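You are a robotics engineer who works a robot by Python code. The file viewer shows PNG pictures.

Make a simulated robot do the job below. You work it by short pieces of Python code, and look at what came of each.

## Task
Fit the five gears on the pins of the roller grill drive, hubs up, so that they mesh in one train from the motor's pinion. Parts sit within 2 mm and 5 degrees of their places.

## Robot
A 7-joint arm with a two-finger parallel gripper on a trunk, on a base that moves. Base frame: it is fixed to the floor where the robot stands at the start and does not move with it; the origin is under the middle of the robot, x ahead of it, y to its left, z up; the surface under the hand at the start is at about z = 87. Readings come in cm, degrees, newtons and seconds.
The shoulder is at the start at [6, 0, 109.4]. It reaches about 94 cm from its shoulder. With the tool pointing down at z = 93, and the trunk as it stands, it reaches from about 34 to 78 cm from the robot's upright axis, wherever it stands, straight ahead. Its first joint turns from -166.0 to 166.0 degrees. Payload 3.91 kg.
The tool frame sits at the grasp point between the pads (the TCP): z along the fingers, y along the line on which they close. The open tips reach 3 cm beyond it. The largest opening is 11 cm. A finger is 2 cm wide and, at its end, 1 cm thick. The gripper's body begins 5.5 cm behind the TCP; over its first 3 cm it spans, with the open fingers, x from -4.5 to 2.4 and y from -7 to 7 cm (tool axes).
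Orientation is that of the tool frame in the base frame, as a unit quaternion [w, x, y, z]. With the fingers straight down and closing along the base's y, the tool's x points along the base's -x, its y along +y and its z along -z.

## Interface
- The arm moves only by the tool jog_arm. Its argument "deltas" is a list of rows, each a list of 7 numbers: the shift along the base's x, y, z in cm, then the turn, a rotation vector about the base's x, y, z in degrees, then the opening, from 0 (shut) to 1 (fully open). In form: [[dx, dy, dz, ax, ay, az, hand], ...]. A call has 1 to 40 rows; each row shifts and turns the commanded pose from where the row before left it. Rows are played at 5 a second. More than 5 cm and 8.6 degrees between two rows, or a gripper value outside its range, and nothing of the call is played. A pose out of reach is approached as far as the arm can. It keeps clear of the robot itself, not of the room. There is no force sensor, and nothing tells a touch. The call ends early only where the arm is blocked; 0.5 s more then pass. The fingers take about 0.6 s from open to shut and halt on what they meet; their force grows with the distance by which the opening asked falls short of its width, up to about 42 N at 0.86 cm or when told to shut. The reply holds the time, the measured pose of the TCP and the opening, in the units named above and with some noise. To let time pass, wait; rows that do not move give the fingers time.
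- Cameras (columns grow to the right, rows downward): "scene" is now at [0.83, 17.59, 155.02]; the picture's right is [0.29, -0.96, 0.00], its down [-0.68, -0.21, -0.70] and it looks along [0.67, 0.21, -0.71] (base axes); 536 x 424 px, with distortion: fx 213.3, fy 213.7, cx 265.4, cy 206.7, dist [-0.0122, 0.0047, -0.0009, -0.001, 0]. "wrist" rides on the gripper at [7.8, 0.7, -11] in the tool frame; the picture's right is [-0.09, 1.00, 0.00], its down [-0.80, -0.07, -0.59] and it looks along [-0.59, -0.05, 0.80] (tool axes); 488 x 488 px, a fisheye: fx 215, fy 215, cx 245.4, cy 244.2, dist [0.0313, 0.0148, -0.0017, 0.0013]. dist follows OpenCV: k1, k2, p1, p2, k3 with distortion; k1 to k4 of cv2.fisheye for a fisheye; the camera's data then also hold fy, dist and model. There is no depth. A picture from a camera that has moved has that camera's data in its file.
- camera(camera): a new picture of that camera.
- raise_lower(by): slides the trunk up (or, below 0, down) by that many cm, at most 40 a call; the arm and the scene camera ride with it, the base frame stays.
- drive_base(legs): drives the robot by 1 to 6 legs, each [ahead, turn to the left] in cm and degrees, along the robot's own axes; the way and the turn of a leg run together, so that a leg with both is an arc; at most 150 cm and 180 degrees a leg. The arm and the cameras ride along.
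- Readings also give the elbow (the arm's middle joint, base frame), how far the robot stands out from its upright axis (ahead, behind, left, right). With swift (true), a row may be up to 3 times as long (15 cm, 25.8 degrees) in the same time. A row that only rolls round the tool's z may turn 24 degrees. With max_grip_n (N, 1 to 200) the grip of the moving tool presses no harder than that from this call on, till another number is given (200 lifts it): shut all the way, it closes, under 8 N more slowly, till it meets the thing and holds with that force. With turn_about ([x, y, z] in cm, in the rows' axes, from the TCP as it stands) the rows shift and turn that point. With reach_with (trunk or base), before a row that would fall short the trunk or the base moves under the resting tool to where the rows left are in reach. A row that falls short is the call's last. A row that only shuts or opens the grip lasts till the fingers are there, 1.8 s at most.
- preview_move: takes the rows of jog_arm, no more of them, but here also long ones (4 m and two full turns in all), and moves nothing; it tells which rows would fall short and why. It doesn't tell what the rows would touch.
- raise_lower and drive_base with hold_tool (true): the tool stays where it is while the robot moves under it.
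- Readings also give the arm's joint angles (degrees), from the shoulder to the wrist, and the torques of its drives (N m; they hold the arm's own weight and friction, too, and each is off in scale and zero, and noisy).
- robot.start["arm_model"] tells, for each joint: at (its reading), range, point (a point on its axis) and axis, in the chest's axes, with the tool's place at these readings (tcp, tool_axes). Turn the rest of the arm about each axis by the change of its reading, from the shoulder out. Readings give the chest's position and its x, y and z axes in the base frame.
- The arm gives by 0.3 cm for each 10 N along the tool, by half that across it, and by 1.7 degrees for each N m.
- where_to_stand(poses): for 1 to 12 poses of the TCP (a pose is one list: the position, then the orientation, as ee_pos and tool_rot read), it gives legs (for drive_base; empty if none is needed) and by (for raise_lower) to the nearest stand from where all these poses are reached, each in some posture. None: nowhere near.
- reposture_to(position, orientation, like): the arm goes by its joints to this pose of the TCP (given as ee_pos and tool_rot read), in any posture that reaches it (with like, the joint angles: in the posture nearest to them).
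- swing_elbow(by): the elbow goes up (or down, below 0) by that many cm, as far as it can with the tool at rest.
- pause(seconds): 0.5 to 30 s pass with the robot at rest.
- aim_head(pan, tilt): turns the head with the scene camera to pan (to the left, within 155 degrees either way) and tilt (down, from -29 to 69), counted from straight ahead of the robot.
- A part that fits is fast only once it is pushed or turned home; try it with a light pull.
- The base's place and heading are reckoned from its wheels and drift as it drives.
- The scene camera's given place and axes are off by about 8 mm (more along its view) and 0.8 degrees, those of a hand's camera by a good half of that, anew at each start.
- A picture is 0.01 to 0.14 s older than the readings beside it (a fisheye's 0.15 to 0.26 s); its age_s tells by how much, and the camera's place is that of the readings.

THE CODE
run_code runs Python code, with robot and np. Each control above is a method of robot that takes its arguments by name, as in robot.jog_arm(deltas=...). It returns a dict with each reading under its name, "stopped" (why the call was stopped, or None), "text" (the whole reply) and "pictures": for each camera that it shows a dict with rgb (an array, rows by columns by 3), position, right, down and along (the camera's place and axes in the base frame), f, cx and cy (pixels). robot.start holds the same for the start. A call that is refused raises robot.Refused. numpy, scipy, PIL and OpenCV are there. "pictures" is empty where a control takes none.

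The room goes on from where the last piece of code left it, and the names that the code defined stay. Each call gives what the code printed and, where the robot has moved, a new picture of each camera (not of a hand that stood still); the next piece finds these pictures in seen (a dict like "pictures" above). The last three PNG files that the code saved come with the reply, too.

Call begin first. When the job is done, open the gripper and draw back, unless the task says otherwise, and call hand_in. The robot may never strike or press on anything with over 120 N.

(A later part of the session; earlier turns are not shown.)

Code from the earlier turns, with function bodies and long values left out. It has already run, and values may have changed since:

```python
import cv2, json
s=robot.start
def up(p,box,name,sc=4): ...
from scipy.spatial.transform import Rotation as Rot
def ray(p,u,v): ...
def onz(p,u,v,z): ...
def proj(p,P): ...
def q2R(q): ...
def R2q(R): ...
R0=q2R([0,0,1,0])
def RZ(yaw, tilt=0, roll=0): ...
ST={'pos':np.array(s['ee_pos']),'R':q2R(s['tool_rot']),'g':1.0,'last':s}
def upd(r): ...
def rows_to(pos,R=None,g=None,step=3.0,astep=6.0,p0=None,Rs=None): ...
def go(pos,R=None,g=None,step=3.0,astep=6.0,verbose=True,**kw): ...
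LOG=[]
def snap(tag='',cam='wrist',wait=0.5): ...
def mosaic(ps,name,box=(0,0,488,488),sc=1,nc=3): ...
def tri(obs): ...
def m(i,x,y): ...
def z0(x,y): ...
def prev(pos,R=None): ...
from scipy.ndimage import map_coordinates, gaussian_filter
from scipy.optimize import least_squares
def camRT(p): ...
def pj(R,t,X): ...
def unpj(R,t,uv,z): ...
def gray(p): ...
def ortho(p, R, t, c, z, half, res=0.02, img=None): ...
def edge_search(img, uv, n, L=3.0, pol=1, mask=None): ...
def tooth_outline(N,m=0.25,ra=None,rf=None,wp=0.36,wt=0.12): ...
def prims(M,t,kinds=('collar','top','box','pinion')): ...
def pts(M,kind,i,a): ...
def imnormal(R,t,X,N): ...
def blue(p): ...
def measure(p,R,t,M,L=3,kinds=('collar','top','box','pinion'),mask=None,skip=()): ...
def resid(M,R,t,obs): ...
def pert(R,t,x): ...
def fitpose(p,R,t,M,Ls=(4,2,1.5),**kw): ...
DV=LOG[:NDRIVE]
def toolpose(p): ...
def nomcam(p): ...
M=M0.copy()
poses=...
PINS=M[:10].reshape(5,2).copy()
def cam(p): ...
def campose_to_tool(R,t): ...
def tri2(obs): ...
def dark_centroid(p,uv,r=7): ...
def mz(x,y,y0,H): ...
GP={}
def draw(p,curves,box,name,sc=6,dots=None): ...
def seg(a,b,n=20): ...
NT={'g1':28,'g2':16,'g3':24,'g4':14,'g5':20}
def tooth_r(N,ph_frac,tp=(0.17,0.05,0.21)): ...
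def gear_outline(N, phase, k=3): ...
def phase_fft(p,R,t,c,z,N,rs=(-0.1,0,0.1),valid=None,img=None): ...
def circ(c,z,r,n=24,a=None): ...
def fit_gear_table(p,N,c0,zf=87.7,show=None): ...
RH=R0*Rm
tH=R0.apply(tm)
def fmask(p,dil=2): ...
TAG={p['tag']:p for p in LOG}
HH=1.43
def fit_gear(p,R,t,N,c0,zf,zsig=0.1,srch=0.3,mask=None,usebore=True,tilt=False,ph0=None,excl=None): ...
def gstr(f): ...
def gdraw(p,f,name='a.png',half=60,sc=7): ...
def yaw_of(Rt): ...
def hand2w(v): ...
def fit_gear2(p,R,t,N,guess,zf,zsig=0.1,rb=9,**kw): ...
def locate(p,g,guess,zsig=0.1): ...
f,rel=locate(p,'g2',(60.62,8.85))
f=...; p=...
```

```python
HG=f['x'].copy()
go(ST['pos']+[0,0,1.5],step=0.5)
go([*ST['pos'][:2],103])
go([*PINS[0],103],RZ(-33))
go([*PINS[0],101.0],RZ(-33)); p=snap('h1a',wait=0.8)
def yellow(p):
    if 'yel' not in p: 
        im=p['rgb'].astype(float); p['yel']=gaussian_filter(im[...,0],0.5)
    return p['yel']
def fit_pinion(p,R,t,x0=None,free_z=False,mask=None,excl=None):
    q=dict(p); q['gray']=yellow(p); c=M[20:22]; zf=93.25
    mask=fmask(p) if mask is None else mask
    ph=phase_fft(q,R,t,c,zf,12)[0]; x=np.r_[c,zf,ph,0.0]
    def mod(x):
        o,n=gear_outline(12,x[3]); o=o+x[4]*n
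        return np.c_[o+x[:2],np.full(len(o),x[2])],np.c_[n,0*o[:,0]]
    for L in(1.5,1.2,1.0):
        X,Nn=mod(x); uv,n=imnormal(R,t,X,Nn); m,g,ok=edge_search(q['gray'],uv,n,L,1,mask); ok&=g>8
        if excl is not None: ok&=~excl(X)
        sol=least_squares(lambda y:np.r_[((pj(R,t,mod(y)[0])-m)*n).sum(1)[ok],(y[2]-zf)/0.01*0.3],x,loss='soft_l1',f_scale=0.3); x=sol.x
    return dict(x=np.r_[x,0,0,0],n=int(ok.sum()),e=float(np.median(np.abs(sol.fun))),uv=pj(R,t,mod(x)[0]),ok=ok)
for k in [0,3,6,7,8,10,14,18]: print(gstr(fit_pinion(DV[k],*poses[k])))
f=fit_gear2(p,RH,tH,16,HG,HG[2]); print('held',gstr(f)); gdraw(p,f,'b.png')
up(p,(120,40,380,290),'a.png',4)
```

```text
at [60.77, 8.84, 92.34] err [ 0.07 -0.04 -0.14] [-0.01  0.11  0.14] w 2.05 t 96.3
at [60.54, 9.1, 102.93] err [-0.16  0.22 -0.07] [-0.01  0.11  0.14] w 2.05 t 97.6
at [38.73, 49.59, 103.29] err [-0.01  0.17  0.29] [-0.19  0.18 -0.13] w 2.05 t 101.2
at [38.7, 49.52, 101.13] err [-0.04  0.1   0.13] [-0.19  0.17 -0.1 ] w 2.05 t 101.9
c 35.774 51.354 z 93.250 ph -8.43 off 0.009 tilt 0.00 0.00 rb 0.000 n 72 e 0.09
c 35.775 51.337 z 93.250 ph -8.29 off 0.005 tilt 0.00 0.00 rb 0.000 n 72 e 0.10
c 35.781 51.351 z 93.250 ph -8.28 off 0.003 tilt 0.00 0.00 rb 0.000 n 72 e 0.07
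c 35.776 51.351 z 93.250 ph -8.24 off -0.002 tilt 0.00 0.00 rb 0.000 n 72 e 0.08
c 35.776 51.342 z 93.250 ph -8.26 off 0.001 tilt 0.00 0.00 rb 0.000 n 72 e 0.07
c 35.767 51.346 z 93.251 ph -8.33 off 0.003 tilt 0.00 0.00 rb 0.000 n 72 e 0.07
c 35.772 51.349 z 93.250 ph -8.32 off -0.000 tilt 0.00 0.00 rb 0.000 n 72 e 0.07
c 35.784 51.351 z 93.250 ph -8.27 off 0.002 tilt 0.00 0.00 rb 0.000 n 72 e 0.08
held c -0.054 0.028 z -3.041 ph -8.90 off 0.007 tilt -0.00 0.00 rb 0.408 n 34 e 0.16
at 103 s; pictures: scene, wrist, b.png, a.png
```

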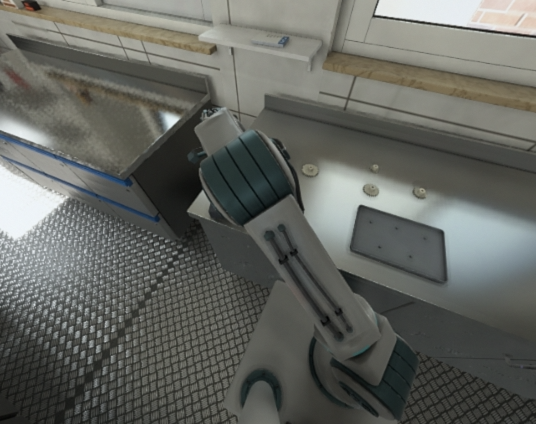

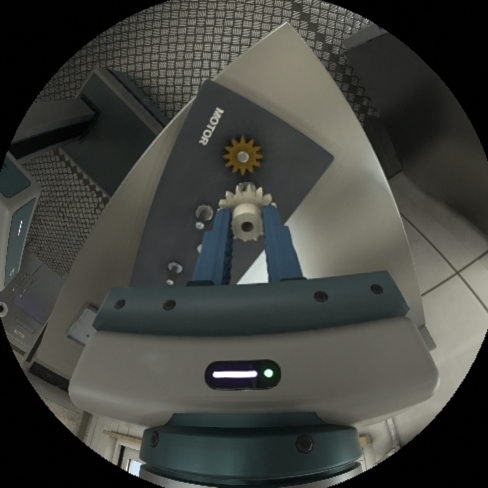

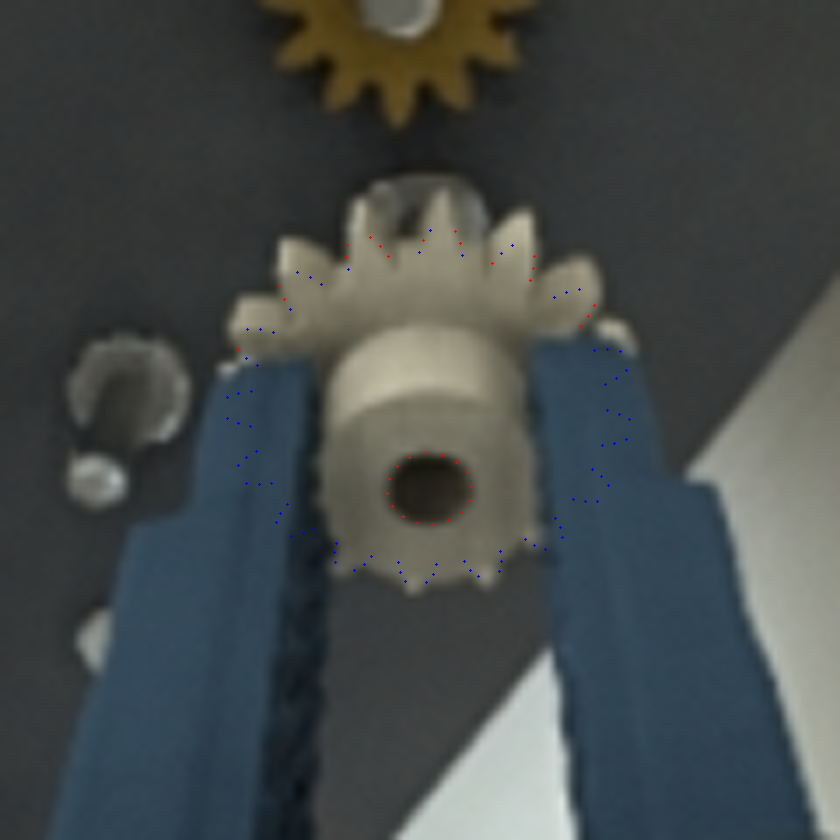

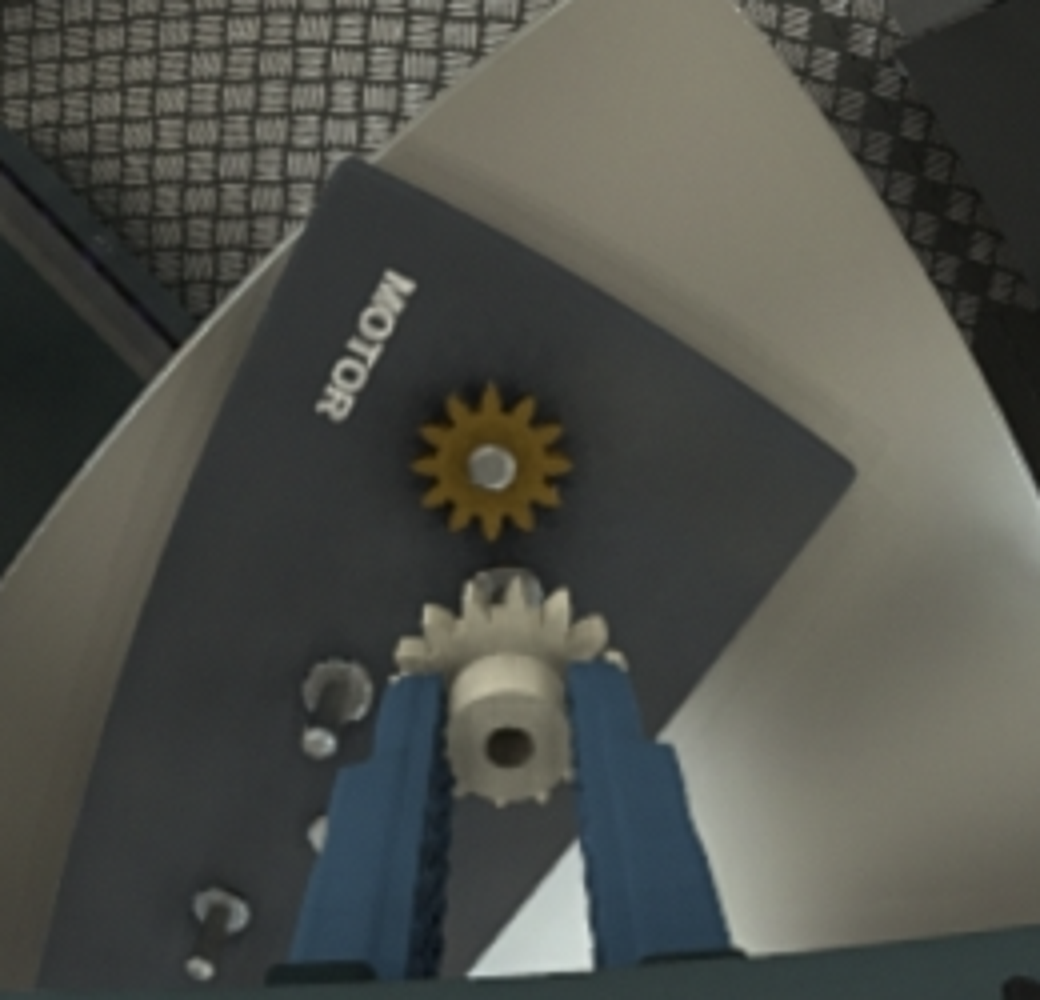

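```python
PINION=np.array([35.776,51.348]); PH0=np.radians(-8.29)
SEATED={}   # pin index -> (N, phase)
def hull_mask(mask,R,t,c,N,zf,grow=0.15):
    for r,z0_,z1_ in[(N*0.125+0.25+grow,zf-0.8,zf),(1.1+grow,zf,zf+HH+0.3)]:
        uv=pj(R,t,np.vstack([circ(c,z0_,r,40)[0],circ(c,z1_,r,40)[0]]))
        cv2.fillConvexPoly(mask,cv2.convexHull(np.round(uv).astype(np.int32)),1)
    return mask
def drive_pose(p,held=None,show=None,R=None,t=None,Ls=(4,2,1.5,1.2)):
    if R is None: R,t=cam(p)
    Rp,tp=R,t
    m0=fmask(p,3)
    if held is not None: hull_mask(m0,RH,tH,held[1][:2],held[0],held[1][2],0.25)
    ph=None
    for it,L in enumerate(Ls):
        mask=m0.copy()
        for i,(N,_) in SEATED.items(): hull_mask(mask,R,t,PINS[i],N,93.22,0.25)
        skip=[(k,i) for i in SEATED for k in('collar','top')]
        obs=measure(p,R,t,M,L,mask=mask,skip=skip)
        # pinion teeth
        q={'gray':yellow(p)}
        if it>=1:
            if ph is None: ph=phase_fft(q,R,t,PINION,93.25,12)[0]
            def pin_pts(ph):
                o,n=gear_outline(12,ph); return np.c_[o+PINION,np.full(len(o),93.25)],np.c_[n,0*o[:,0]]
            X,Nn=pin_pts(ph); uv,n=imnormal(R,t,X,Nn); mm,g,ok=edge_search(q['gray'],uv,n,min(L,1.3),1,mask); ok&=g>8
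            if ok.sum()<15: ok[:]=False
            ex=lambda R_,t_,d:0.7*((pj(R_,t_,pin_pts(ph+d)[0])-mm)*n).sum(1)[ok]
        else: ex=lambda R_,t_,d:np.zeros(0)
        def fun(x):
            R_,t_=pert(R,t,x[:6]); r=np.r_[resid(M,R_,t_,obs),ex(R_,t_,x[6])]/0.25
            r=np.sign(r)*np.sqrt(2*(np.sqrt(1+r*r)-1))*0.5
            return np.r_[r,(Rp.inv()*R_).as_rotvec(degrees=True)/0.12,(t_-tp)/0.2,x[6]/0.2]
        sol=least_squares(fun,np.zeros(7),x_scale=[.01]*3+[.2]*3+[.02])
        R,t=pert(R,t,sol.x[:6])
        if ph is not None: ph+=sol.x[6]
    r=resid(M,R,t,obs)
    if show:
        draw(p,[(o[3],(255,0,0)) for o in obs]+[(mm[ok],(0,255,0))],(60,20,430,300),show,3)
    return dict(R=R,t=t,e=float(np.median(np.abs(r))),n=len(r),ph=ph,nph=int(ok.sum()),dR=(Rp.inv()*R).as_rotvec(degrees=True),dt=t-tp)
def mesh_phase(A,Na,pha,B,Nb):
    th=np.arctan2(*(B-A)[::-1]); return th+np.pi-(np.pi-Na*(th-pha))/Nb
def wrapN(a,N): return (a+np.pi/N)%(2*np.pi/N)-np.pi/N
def state(p,N,HG,pin,target_phase=None,show=None):
    d=drive_pose(p,(N,HG),show); Rt,tt=campose_to_tool(d['R'],d['t']); Hh=Rt*R0.inv()
    ax=Hh.apply(Rot.from_rotvec([HG[5],HG[6],0]).apply([0,0,1]))
    face=tt+Hh.apply(HG[:3]); bot=face-0.8*ax
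    v=Hh.apply([np.cos(HG[3]),np.sin(HG[3]),0]); ph=np.arctan2(v[1],v[0])
    d.update(bot=bot,err=bot[:2]-PINS[pin],gph=ph,ax=ax,tcp=tt)
    s='fit e %.2f n %d dR %s dt %s | pinion %.2f (%d) | bottom z %.2f off pin %s tilt %s'%(d['e'],d['n'],d['dR'].round(2),d['dt'].round(2),np.degrees(d['ph']),d['nph'],bot[2],d['err'].round(3),np.degrees(ax[:2]).round(2))
    if target_phase is not None:
        d['dph']=np.degrees(wrapN(target_phase-ph,N)); s+=' | turn needed %.2f'%d['dph']
    print(s); return d
HG[3]=np.radians(-9.3); HG[:3]=[-0.04,0.025,-3.06]
TP=mesh_phase(PINION,12,PH0,PINS[0],16)
d=state(p,16,HG,0,TP,'a.png')
```

```text
fit e 0.10 n 112 dR [ 0.01  0.02 -0.06] dt [ 0.05 -0.01  0.05] | pinion -8.18 (72) | bottom z 97.21 off pin [-0.083  0.121] tilt [0.15 0.2 ] | turn needed 1.97
at 103 s; pictures: a.png
```

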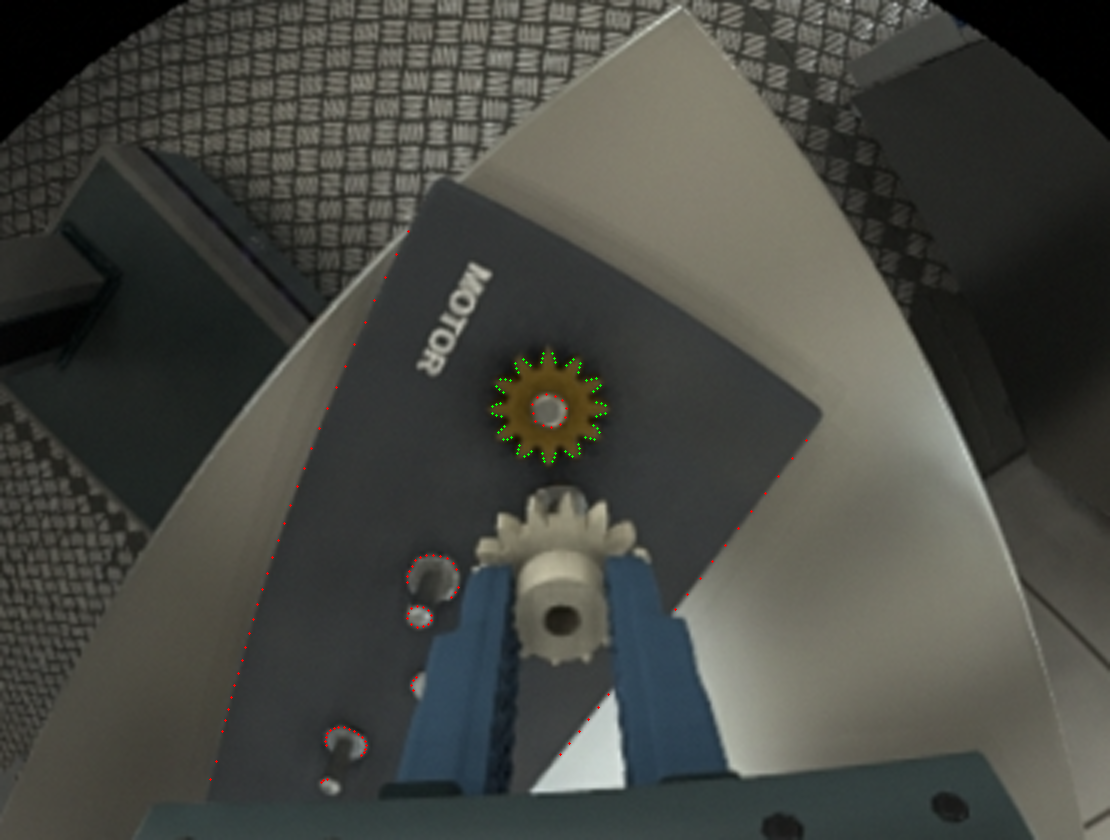

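```python
def servo(d,z,gain=1.0,turn=True,step=0.5):
    dp=np.r_[-gain*d['err'],z-d['bot'][2]]
    R=ST['R']
    if turn and 'dph' in d: R=Rot.from_euler('z',d['dph'],degrees=True)*R
    return go(ST['pos']+dp,R,step=step,astep=3)
servo(d,95.9); p=snap('h1b',wait=0.7); d=state(p,16,HG,0,TP)
servo(d,95.45); p=snap('h1c',wait=0.7); d=state(p,16,HG,0,TP,'a.png')
print(gstr(fit_gear2(p,RH,tH,16,HG,HG[2]))); print(p['rd0']['joint torques'])
```

```text
at [38.81, 49.39, 99.55] err [-0.01  0.09 -0.14] [-0.19  0.17 -0.18] w 2.05 t 103.7
fit e 0.13 n 106 dR [ 0.01 -0.04 -0.05] dt [ 0.03 -0.03  0.02] | pinion -8.37 (72) | bottom z 95.81 off pin [ 0.08  -0.072] tilt [0.22 0.23] | turn needed 0.20
at [38.78, 49.41, 99.28] err [ 0.04  0.03 -0.05] [-0.19  0.17  0.21] w 2.05 t 105.0
fit e 0.11 n 107 dR [-0.02 -0.08 -0.01] dt [-0.03 -0.09  0.08] | pinion -8.18 (72) | bottom z 95.44 off pin [-0.027 -0.053] tilt [0.2  0.23] | turn needed -0.29
c -0.068 0.030 z -3.020 ph -8.78 off 0.009 tilt 0.00 -0.00 rb 0.407 n 36 e 0.15
[-0.04, -24.16, -2.04, -6.32, 0.01, -0.01, 0.03]
at 106 s; pictures: scene, wrist, a.png
```

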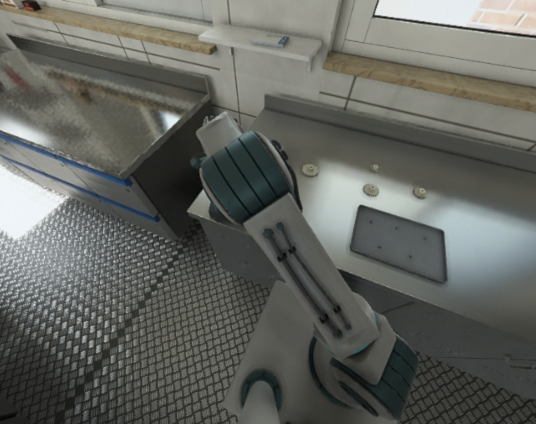

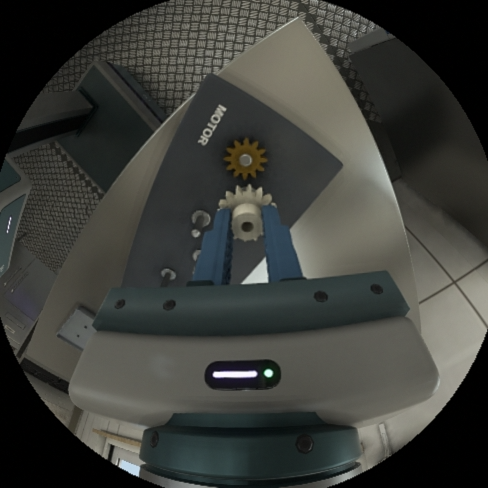

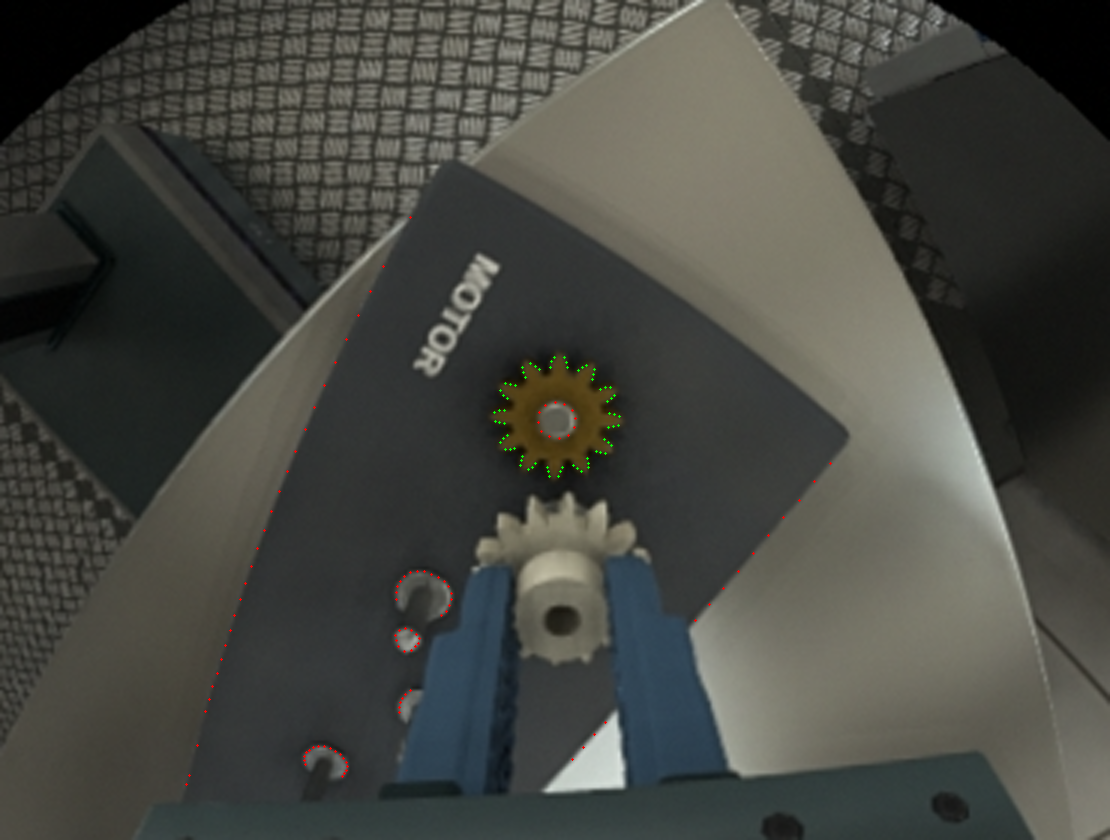

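```python
HG[:4]=[-0.05,0.027,-3.045,np.radians(-9.1)]
d=state(p,16,HG,0,TP)
servo(d,95.25,turn=False); p=snap('h1d',wait=0.7); d=state(p,16,HG,0,TP); print(p['rd0']['joint torques'])
if np.linalg.norm(d['err'])<0.05:
    servo(d,94.65,gain=0.7,turn=False,step=0.15); p=snap('h1e',wait=0.7); d=state(p,16,HG,0,TP); print(p['rd0']['joint torques'])
    f=fit_gear2(p,RH,tH,16,HG,HG[2]); print(gstr(f)); gdraw(p,f)
```

```text
fit e 0.11 n 107 dR [-0.02 -0.08 -0.01] dt [-0.03 -0.09  0.08] | pinion -8.18 (72) | bottom z 95.45 off pin [-0.034 -0.047] tilt [0.2  0.23] | turn needed -0.49
at [38.76, 49.46, 99.1] err [-0.01  0.04 -0.03] [-0.16  0.28  0.21] w 2.05 t 106.4
fit e 0.12 n 107 dR [-0.01 -0.08  0.04] dt [ 0.03 -0.03  0.03] | pinion -8.34 (72) | bottom z 95.25 off pin [-0.023  0.015] tilt [0.21 0.22] | turn needed -0.51
[0.03, -24.72, -2.13, -6.28, 0.0, 0.0, 0.0]
at [38.69, 49.45, 98.45] err [-0.1   0.04 -0.07] [-0.08  0.14  0.21] w 2.05 t 108.7
fit e 0.17 n 101 dR [ 0.   -0.07 -0.07] dt [ 0.05 -0.07  0.09] | pinion -8.26 (69) | bottom z 94.70 off pin [-0.001 -0.031] tilt [0.16 0.26] | turn needed -0.53
[-1.17, -24.26, -1.67, -5.92, 0.37, 0.26, 0.01]
c -0.091 0.031 z -2.983 ph -9.06 off 0.006 tilt -0.00 0.00 rb 0.405 n 39 e 0.20
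at 109 s; pictures: scene, wrist, a.png
```

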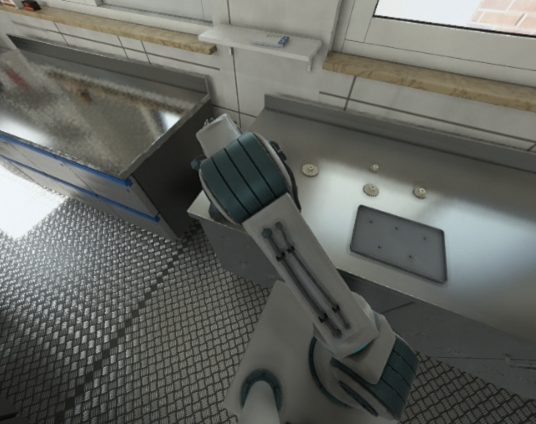

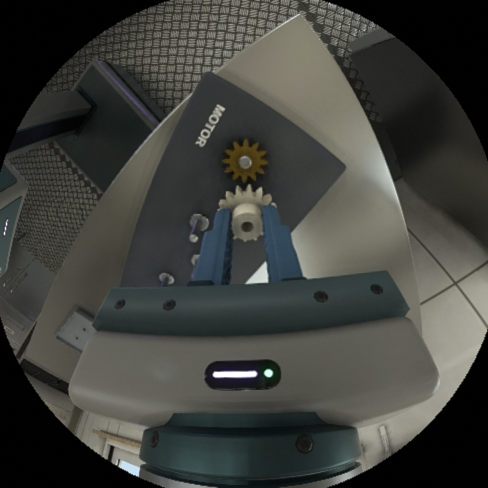

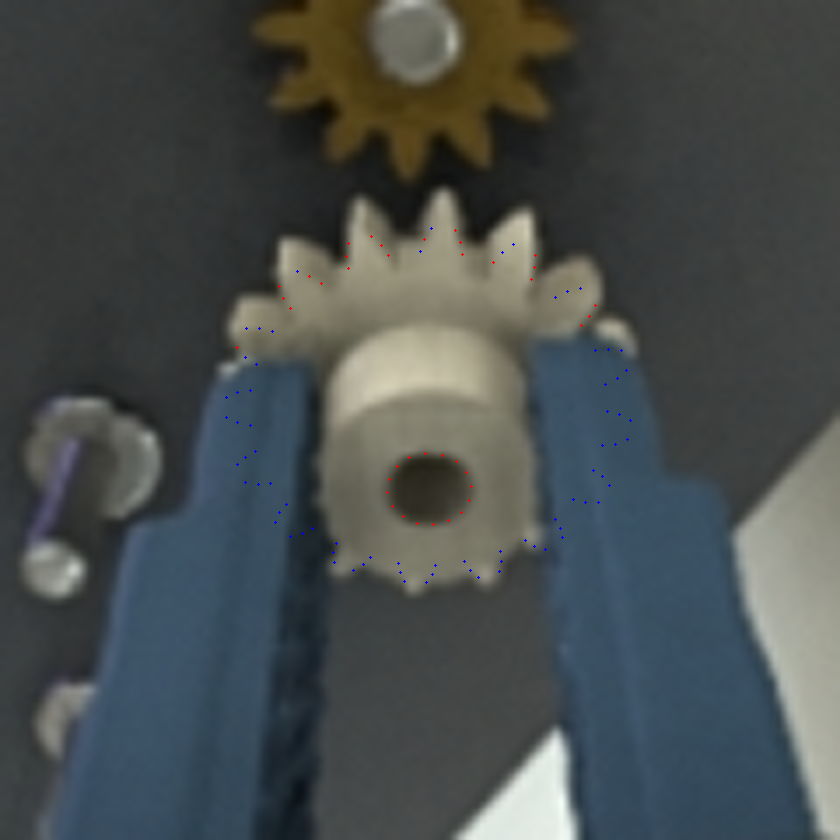

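```python
AM=s['arm_model']
def fk(q):
    Rr=Rot.identity(); tr=np.zeros(3); P_=[];A_=[]
    for j in range(7):
        a=Rr.apply(AM['axis'][j]); pt=Rr.apply(AM['point'][j])+tr; P_.append(pt);A_.append(a)
        Q=Rot.from_rotvec(a/np.linalg.norm(a)*np.radians(q[j]-AM['at'][j])); tr=Q.apply(tr-pt)+pt; Rr=Q*Rr
    return np.array(P_),np.array(A_),Rr.apply(AM['tcp'])+tr,Rr
def force(r,r0,off=3.5):
    P_,A_,tcp,_=fk(r['joint angles']); c=tcp+[0,0,-off]
    J=np.cross(A_,(c-P_)/100)
    dt=np.array(r['joint torques'])-np.array(r0['joint torques'])
    w=1/np.array([0.3,0.5,0.25,0.25,0.06,0.06,0.05])
    F=np.linalg.lstsq(J*w[:,None],-dt*w,rcond=None)[0]   # force on the gear from the world
    return F,dt[6]
TAG={p['tag']:p for p in LOG}
BASE=TAG['h1d']['rd0']
print(fk(BASE['joint angles'])[2]+BASE['chest position'],BASE['ee_pos'])
for t in['h1b','h1c','h1e']: print(t,force(TAG[t]['rd0'],BASE))
```

```text
[38.72588697 49.46599069 99.08314622] [38.77, 49.49, 99.1]
h1b (array([ 0.00207856, -0.16078626,  0.47782889]), np.float64(0.0))
h1c (array([-0.00126326, -0.1175925 ,  0.48731876]), np.float64(0.03))
h1e (array([ 1.78356797, -0.45598255,  0.46335475]), np.float64(0.01))
at 109 s; pictures: none, as the robot has not moved
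```

```python
def creep(dz,n,base,fmax=7,k=0.016,dyaw=0):
    for i in range(n):
        F,mz_=force(ST['last'],base)
        Fl=F[:2] if np.linalg.norm(F[:2])>0.3 else np.zeros(2)
        R=Rot.from_euler('z',dyaw,degrees=True)*ST['R'] if i==0 else ST['R']
        go(ST['pos']+np.r_[np.clip(k*Fl,-0.08,0.08),-dz],R,step=0.15,verbose=False)
        r=upd(robot.pause(seconds=0.5)); F,mz_=force(r,base)
        print('cmd z %.2f read %s F %s tz %.2f'%(ST['pos'][2],r['ee_pos'],F.round(1),mz_))
        if F[2]>fmax or np.linalg.norm(F[:2])>10: print('stop on force'); return False
    return True
creep(0.3,4,BASE,dyaw=-0.4)
p=snap('h1f',wait=0.5); d=state(p,16,HG,0,TP)
f=fit_gear2(p,RH,tH,16,HG,HG[2]); print(gstr(f)); up(p,(190,130,310,250),'a.png',8)
```

```text
cmd z 98.22 read [38.85, 49.38, 98.12] F [ 0.7 -0.5  0.5] tz -0.01
cmd z 97.92 read [38.82, 49.37, 98.0] F [2.3 0.1 1.8] tz -0.01
cmd z 97.62 read [38.73, 49.46, 97.66] F [ 0.8 -0.6  0.5] tz 0.00
cmd z 97.32 read [38.79, 49.53, 97.23] F [ 0.2 -0.7  0.9] tz -0.01
fit e 0.13 n 82 dR [ 0.02 -0.03 -0.02] dt [-0.   -0.14  0.07] | pinion -8.25 (57) | bottom z 93.52 off pin [ 0.015 -0.02 ] tilt [0.06 0.3 ] | turn needed -0.00
c -0.056 0.028 z -3.037 ph -9.15 off 0.007 tilt -0.00 -0.00 rb 0.414 n 43 e 0.12
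at 115 s; pictures: scene, wrist, a.png
```

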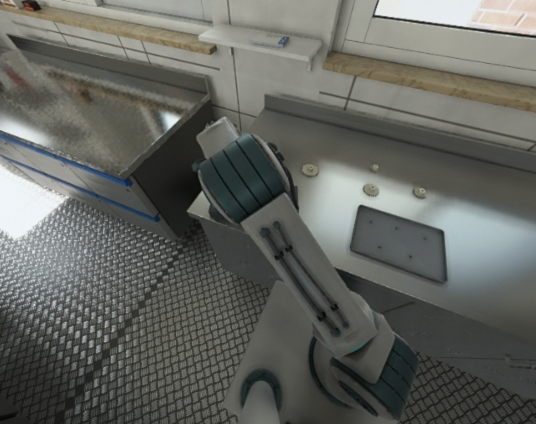

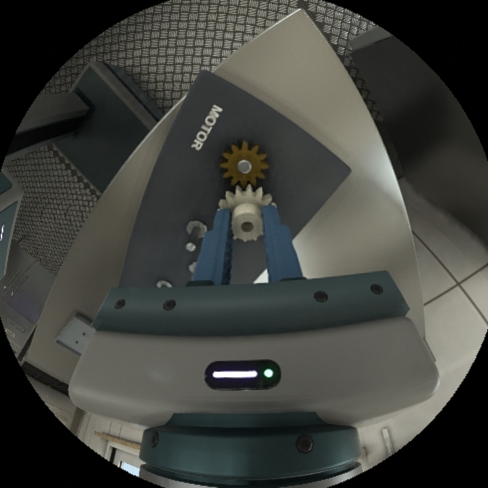

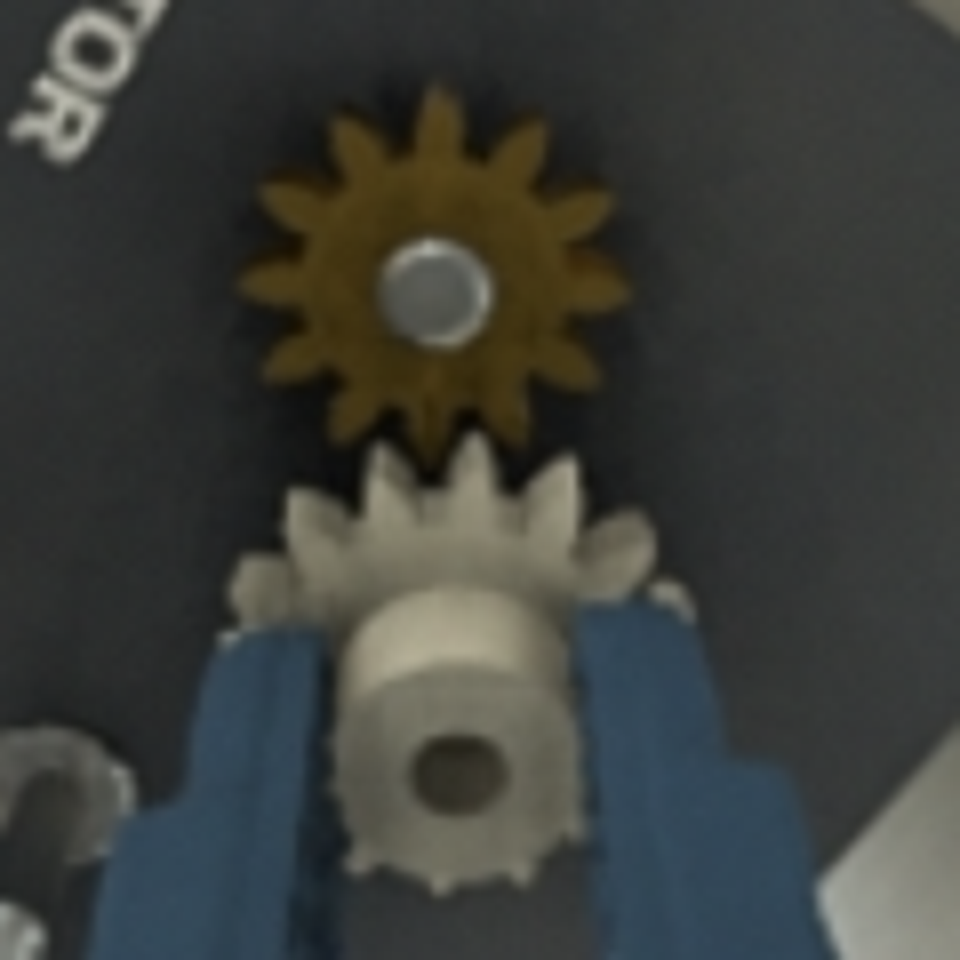

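```python
creep(0.2,7,BASE,fmax=4.5)
p=snap('h1g',wait=0.5); d=state(p,16,HG,0,TP)
f=fit_gear2(p,RH,tH,16,HG,HG[2]); print(gstr(f)); up(p,(190,130,310,250),'a.png',8)
```

```text
cmd z 97.12 read [38.69, 49.41, 97.09] F [ 1.5 -0.2  0.9] tz 0.00
cmd z 96.92 read [39.01, 49.29, 96.86] F [-2.5  1.2  1. ] tz -0.02
cmd z 96.72 read [38.93, 49.32, 96.76] F [-2.2  2.1  1.7] tz 0.01
cmd z 96.52 read [38.88, 49.37, 96.48] F [-0.8 -0.1  0.4] tz 0.01
cmd z 96.32 read [38.81, 49.5, 96.24] F [-0.1 -0.   0.7] tz -0.03
cmd z 96.12 read [38.77, 49.5, 96.09] F [0.7 1.9 3.1] tz 0.00
cmd z 95.92 read [38.78, 49.51, 96.09] F [-0.   0.2  5.7] tz 0.00
stop on force
fit e 0.12 n 74 dR [ 0.02 -0.05 -0.03] dt [ 0.05 -0.13  0.08] | pinion -8.25 (53) | bottom z 92.32 off pin [ 0.017 -0.08 ] tilt [0.   0.11] | turn needed 0.06
c -0.064 0.030 z -2.990 ph -9.21 off 0.003 tilt -0.00 0.00 rb 0.454 n 40 e 0.10
at 124 s; pictures: scene, wrist, a.png
```

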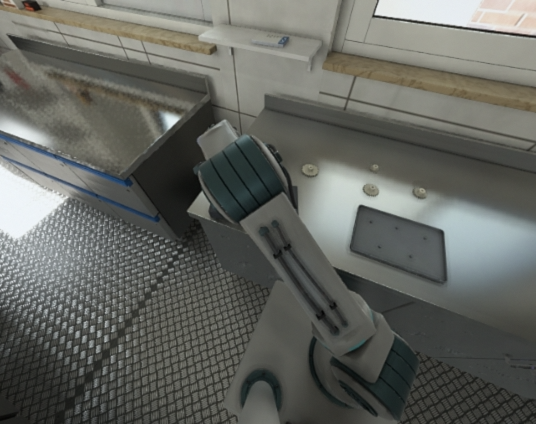

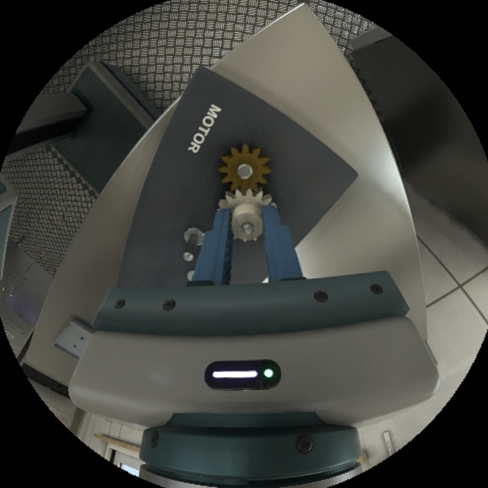

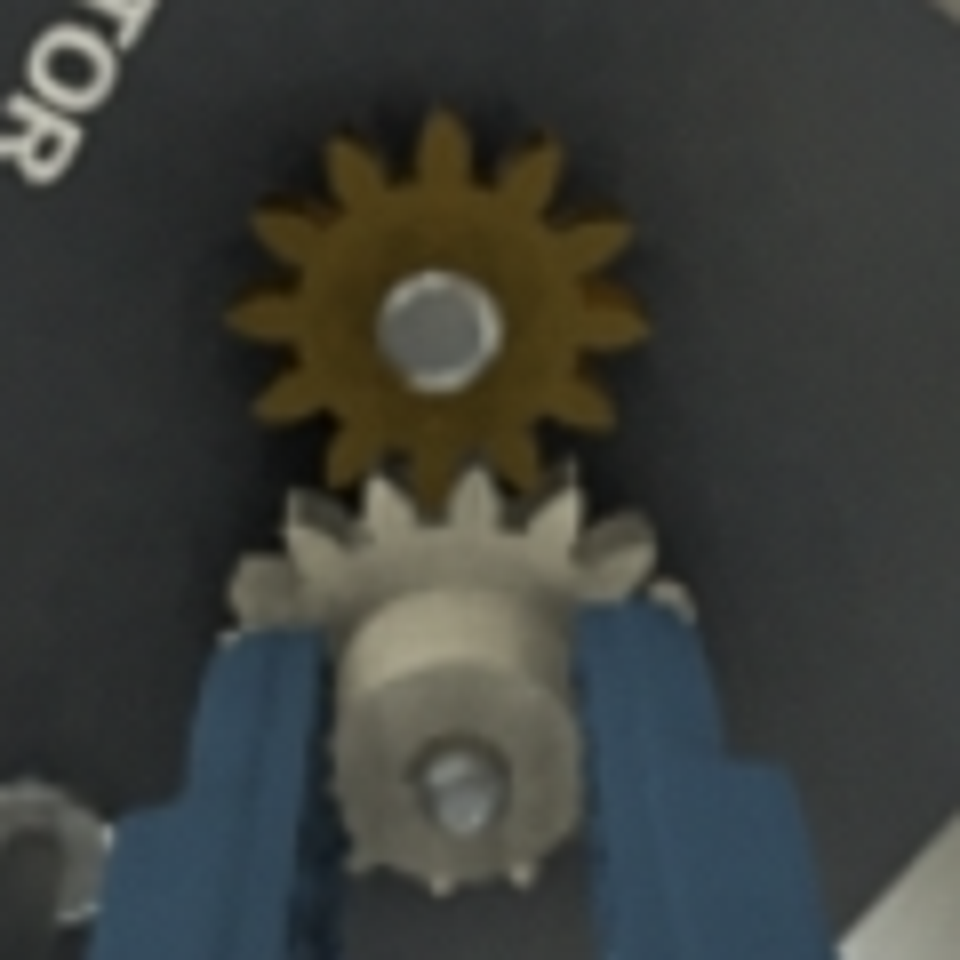

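```python
def release(up_=0.15):
    go(ST['pos']+[0,0,up_],verbose=False)
    r=upd(robot.jog_arm(deltas=[[0,0,0,0,0,0,0.29]])); ST['g']=0.29; upd(robot.pause(seconds=0.5)); print('w',ST['last']['gripper_width'])
    go(ST['pos']+[0,0,2.5],step=0.5)
    go(ST['pos']+[0,0,2.5],g=0.6)
release()
SEATED[0]=(16,TP)
def check_seated(p,idx,name='a.png'):
    d=drive_pose(p); print('pose e %.2f n %d'%(d['e'],d['n']),d['dt'].round(2),'pinion %.2f'%np.degrees(d['ph']))
    R,t=d['R'],d['t']; out={}; cur=[]
    for i in idx:
        N=SEATED[i][0]
        def excl(X,i=i):
            e=np.zeros(len(X),bool)
            nb=[(PINION,12)] if i==0 else []
            nb+=[(PINS[j],SEATED[j][0]) for j in SEATED if abs(j-i)==1]
            for c,n in nb: e|=np.linalg.norm(X[:,:2]-c,axis=1)<n*0.125+0.4
            return e
        a=np.linspace(0,2*np.pi,N*24,endpoint=False); v=(~excl(circ(PINS[i],93.22,N*.125,a=a)[0])).astype(float)
        ph=phase_fft(p,R,t,PINS[i],93.22,N,valid=lambda a:v)[0]
        f=fit_gear(p,R,t,N,PINS[i],93.22,zsig=0.5,usebore=False,ph0=ph,excl=excl); out[i]=f
        print('pin',i+1,gstr(f),'off',(f['x'][:2]-PINS[i]).round(3),'dphase %.2f'%np.degrees(wrapN(f['x'][3]-SEATED[i][1],N)))
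        cur.append((f['uv'][f['ok']],(255,0,0)))
    if name:
        uv=np.vstack([c[0] for c in cur]); lo=uv.min(0)-35; hi=uv.max(0)+35
        draw(p,cur,(*lo,*hi),name,int(min(8,1300/(hi-lo).max())))
    return d,out
go([PINS[0][0]+6,PINS[0][1]+0.5,101],RZ(15),g=1.0); p=snap('s1',wait=0.7)
d,out=check_seated(p,[0])
```

```text
w 3.15
at [38.84, 49.39, 98.51] err [ 0.01 -0.07 -0.06] [-0.03 -0.11 -0.09] w 3.15 t 127.5
at [38.87, 49.33, 100.99] err [ 0.04 -0.13 -0.08] [-0.11  0.03  0.02] w 6.57 t 128.4
at [44.71, 49.9, 101.01] err [-0.03 -0.02  0.01] [-0.03  0.23  0.17] w 10.95 t 131.0
pose e 0.13 n 228 [ 0.01 -0.02  0.02] pinion -8.31
pin 1 c 38.704 49.389 z 93.193 ph 4.34 off 0.011 tilt -0.00 0.00 rb 0.410 n 83 e 0.07 off [-0.033 -0.035] dphase -0.36
at 132 s; pictures: scene, wrist, a.png
```

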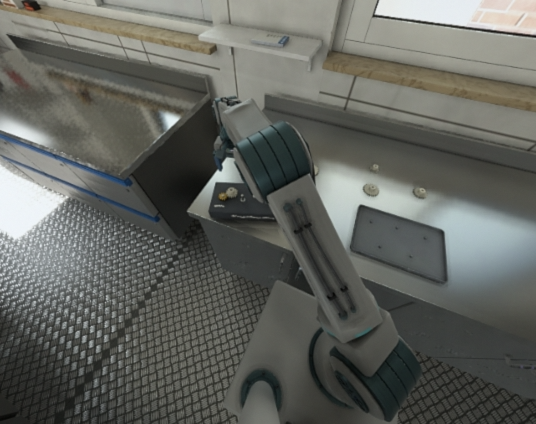

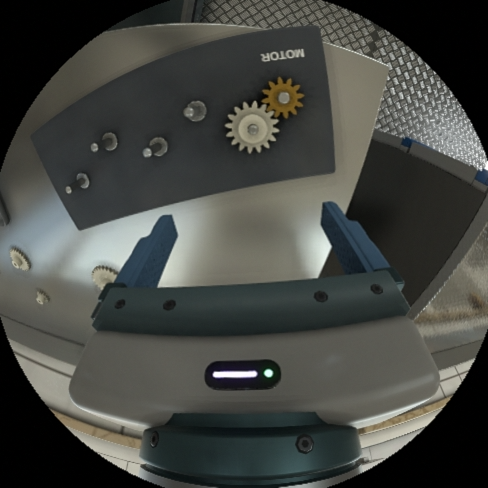

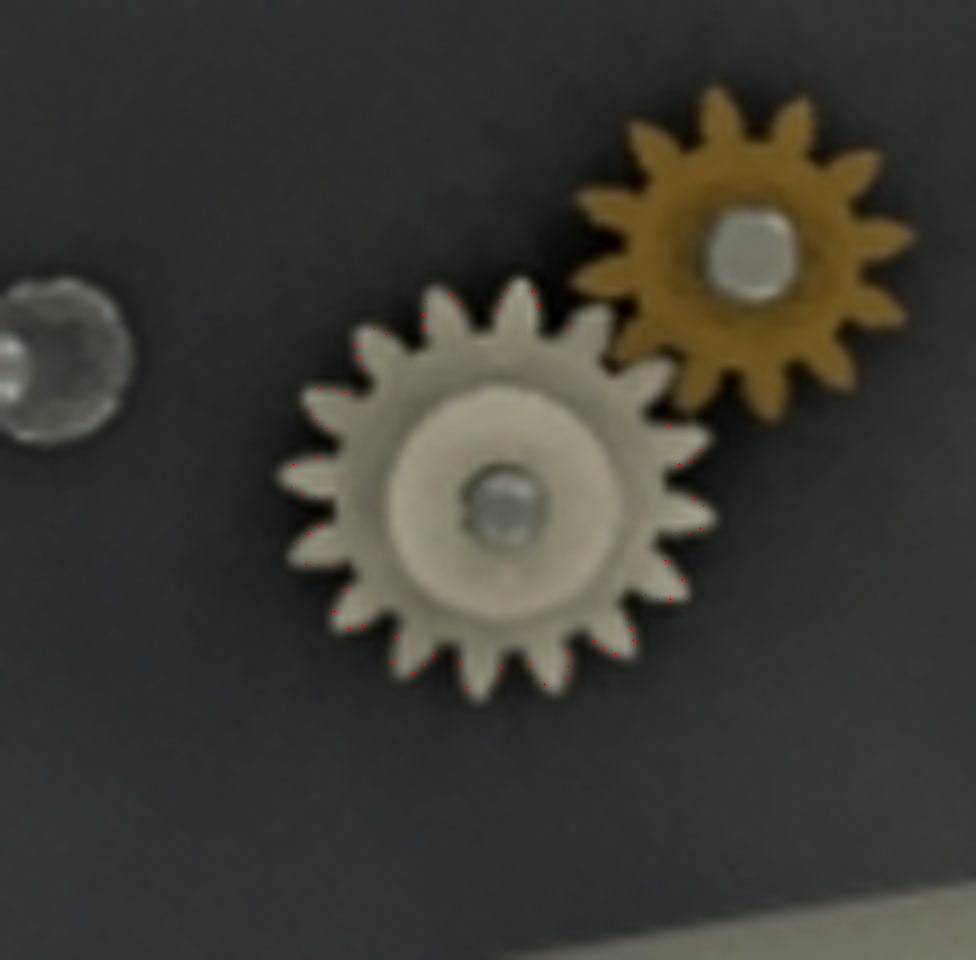

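```python
SEATED[0]=(16,out[0]['x'][3])
go([50,38,103],RZ(15),g=0.5)
go([67.83+3,1.56,100],RZ(0))
go([67.83+3,1.56,94],RZ(0)); p=snap('g3c',wait=0.7)
f,rel=locate(p,'g3',(67.83,1.56)); gdraw(p,f);
```

```text
at [49.81, 38.04, 102.98] err [-0.19  0.04 -0.02] [0.08 0.24 0.17] w 6.75 t 133.2
at [70.87, 1.64, 99.96] err [ 0.04  0.08 -0.04] [-0.11  0.   -0.11] w 5.54 t 136.9
at [70.7, 1.67, 94.1] err [-0.13  0.11  0.1 ] [-0.11  0.11 -0.11] w 5.54 t 137.7
g3 c 67.780 1.497 z 87.800 ph 2.18 off 0.025 tilt -0.00 0.00 rb 0.407 n 128 e 0.12 | in hand frame [-2.89 -0.15 -6.25]
at 138 s; pictures: scene, wrist, a.png
```

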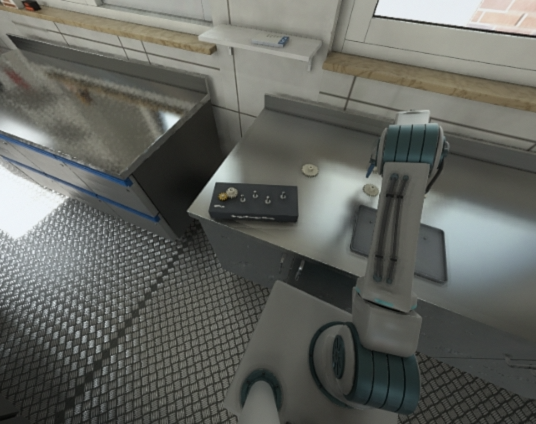

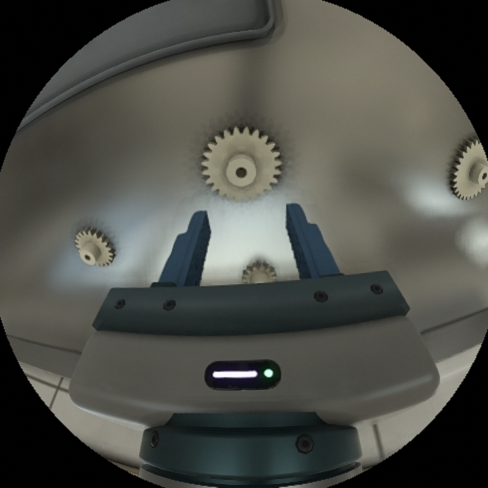

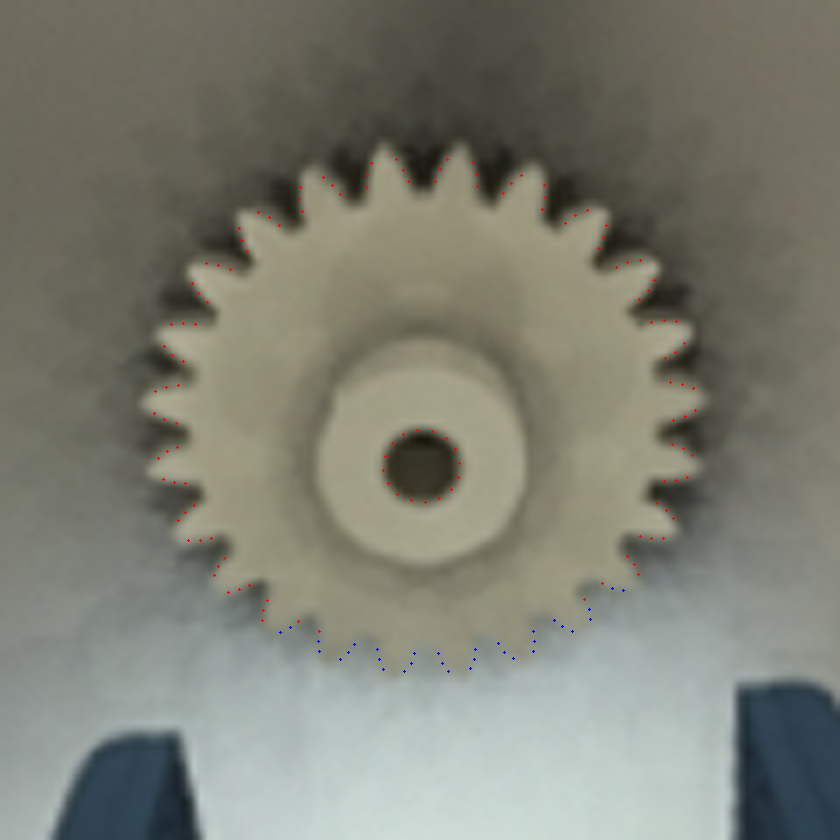

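```python
def pick(g,f,rel):
    go(ST['pos']+hand2w([rel[0],rel[1],rel[2]+5.0]),g=0.38,step=1.0); p=snap(g+'_pre',wait=0.7)
    f,rel=locate(p,g,f['x'])
    if np.hypot(*rel[:2])>0.5 or f['e']>0.25: gdraw(p,f); print('not centred'); return None
    go(ST['pos']+hand2w([rel[0],rel[1],rel[2]+3.12]),step=0.5); p=snap(g+'_low',wait=0.7)
    f,rel=locate(p,g,f['x']); gdraw(p,f,'b.png')
    if np.hypot(*rel[:2])>0.3 or f['e']>0.25: print('not centred'); return None
    if abs(rel[1])>0.07: go(ST['pos']+hand2w([rel[0],rel[1],0])); upd(robot.pause(seconds=0.5))
    upd(robot.jog_arm(deltas=[[0,0,0,0,0,0,0.0]],max_grip_n=28)); ST['g']=0.0
    p=snap(g+'_held',wait=0.8); print('width',p['rd0']['gripper_width'])
    f=fit_gear2(p,RH,tH,NT[g],(0,0),rel[2]); print('held',gstr(f)); gdraw(p,f)
    return f['x'].copy()
HG=pick('g3',f,rel)
```

```text
at [67.9, 1.5, 92.67] err [-0.04  0.09 -0.08] [-0.11  0.    0.  ] w 4.15 t 139.8
g3 c 67.786 1.528 z 87.731 ph 2.18 off 0.022 tilt -0.00 -0.00 rb 0.406 n 90 e 0.11 | in hand frame [-0.07  0.06 -4.93]
at [67.87, 1.56, 90.97] err [0.01 0.09 0.03] [-0.11  0.    0.  ] w 4.15 t 141.6
g3 c 67.931 1.544 z 87.705 ph 2.23 off 0.024 tilt 0.00 0.00 rb 0.415 n 65 e 0.11 | in hand frame [ 0.09 -0.03 -3.25]
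width 2.1
held c 0.167 0.015 z -3.236 ph 2.16 off 0.026 tilt 0.00 -0.00 rb 0.415 n 91 e 0.12
at 144 s; pictures: scene, wrist, b.png, a.png
```

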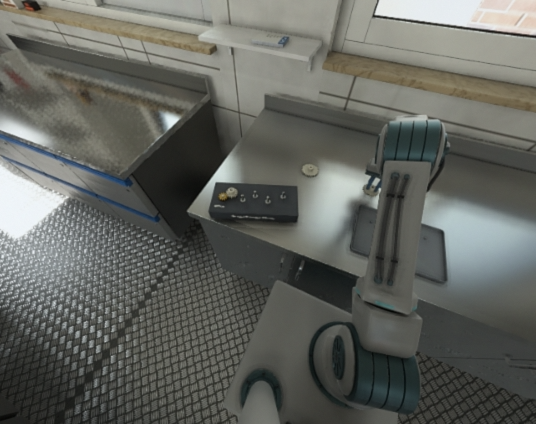

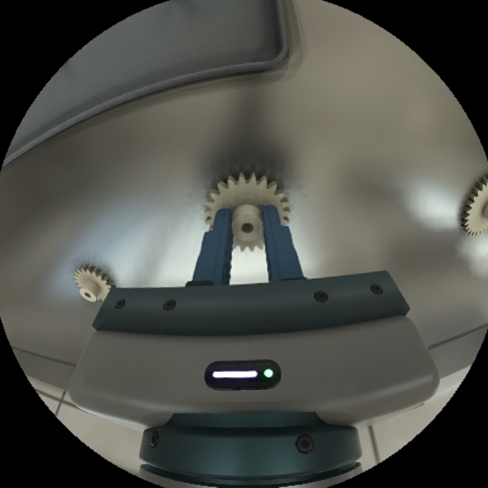

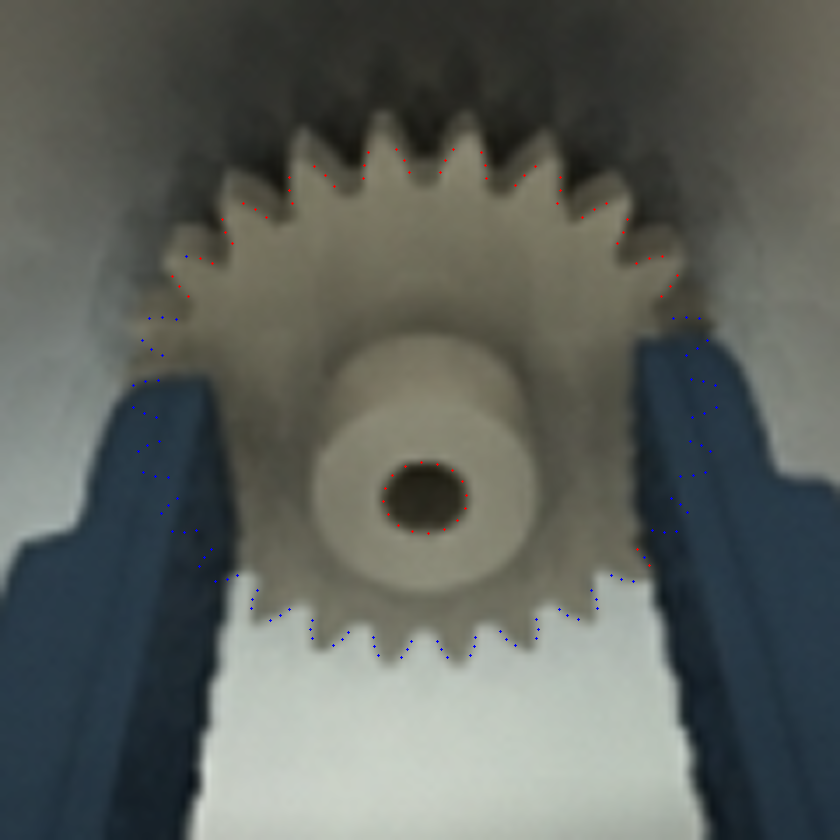

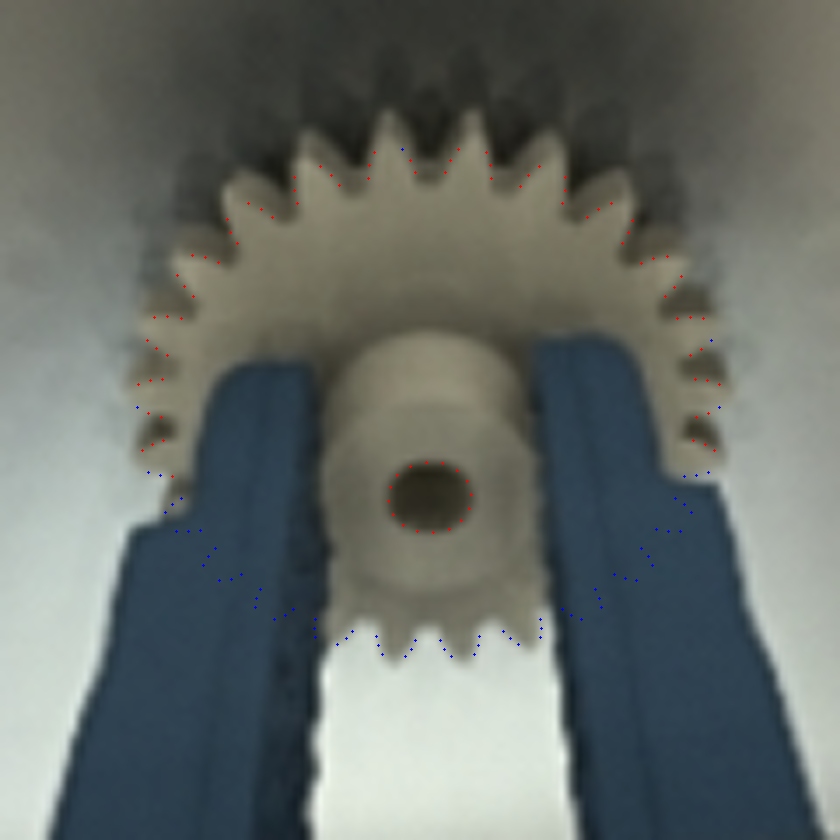

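```python
def carry(pin,yaw):
    go(ST['pos']+[0,0,1.5],step=0.5,verbose=False)
    go([*ST['pos'][:2],103],verbose=False)
    go([*PINS[pin],103],RZ(yaw),verbose=False)
    go([*PINS[pin],101.0],RZ(yaw))
carry(1,-55); p=snap('h2a',wait=0.8)
f=fit_gear2(p,RH,tH,24,HG,HG[2]); print('held',gstr(f)); gdraw(p,f,'b.png')
TP=mesh_phase(PINS[0],16,SEATED[0][1],PINS[1],24)
d=state(p,24,HG,1,TP,'a.png')
```

```text
at [38.04, 44.27, 100.91] err [ 0.04 -0.18 -0.09] [ 0.    0.26 -0.03] w 2.1 t 151.3
held c 0.131 0.018 z -3.179 ph 2.22 off 0.020 tilt 0.00 -0.00 rb 0.410 n 104 e 0.11
fit e 0.08 n 101 dR [-0.01 -0.01 -0.04] dt [-0.03  0.02  0.01] | pinion -8.36 (56) | bottom z 96.91 off pin [ 0.018 -0.227] tilt [0.22 0.11] | turn needed -1.64
at 152 s; pictures: scene, wrist, b.png, a.png
```

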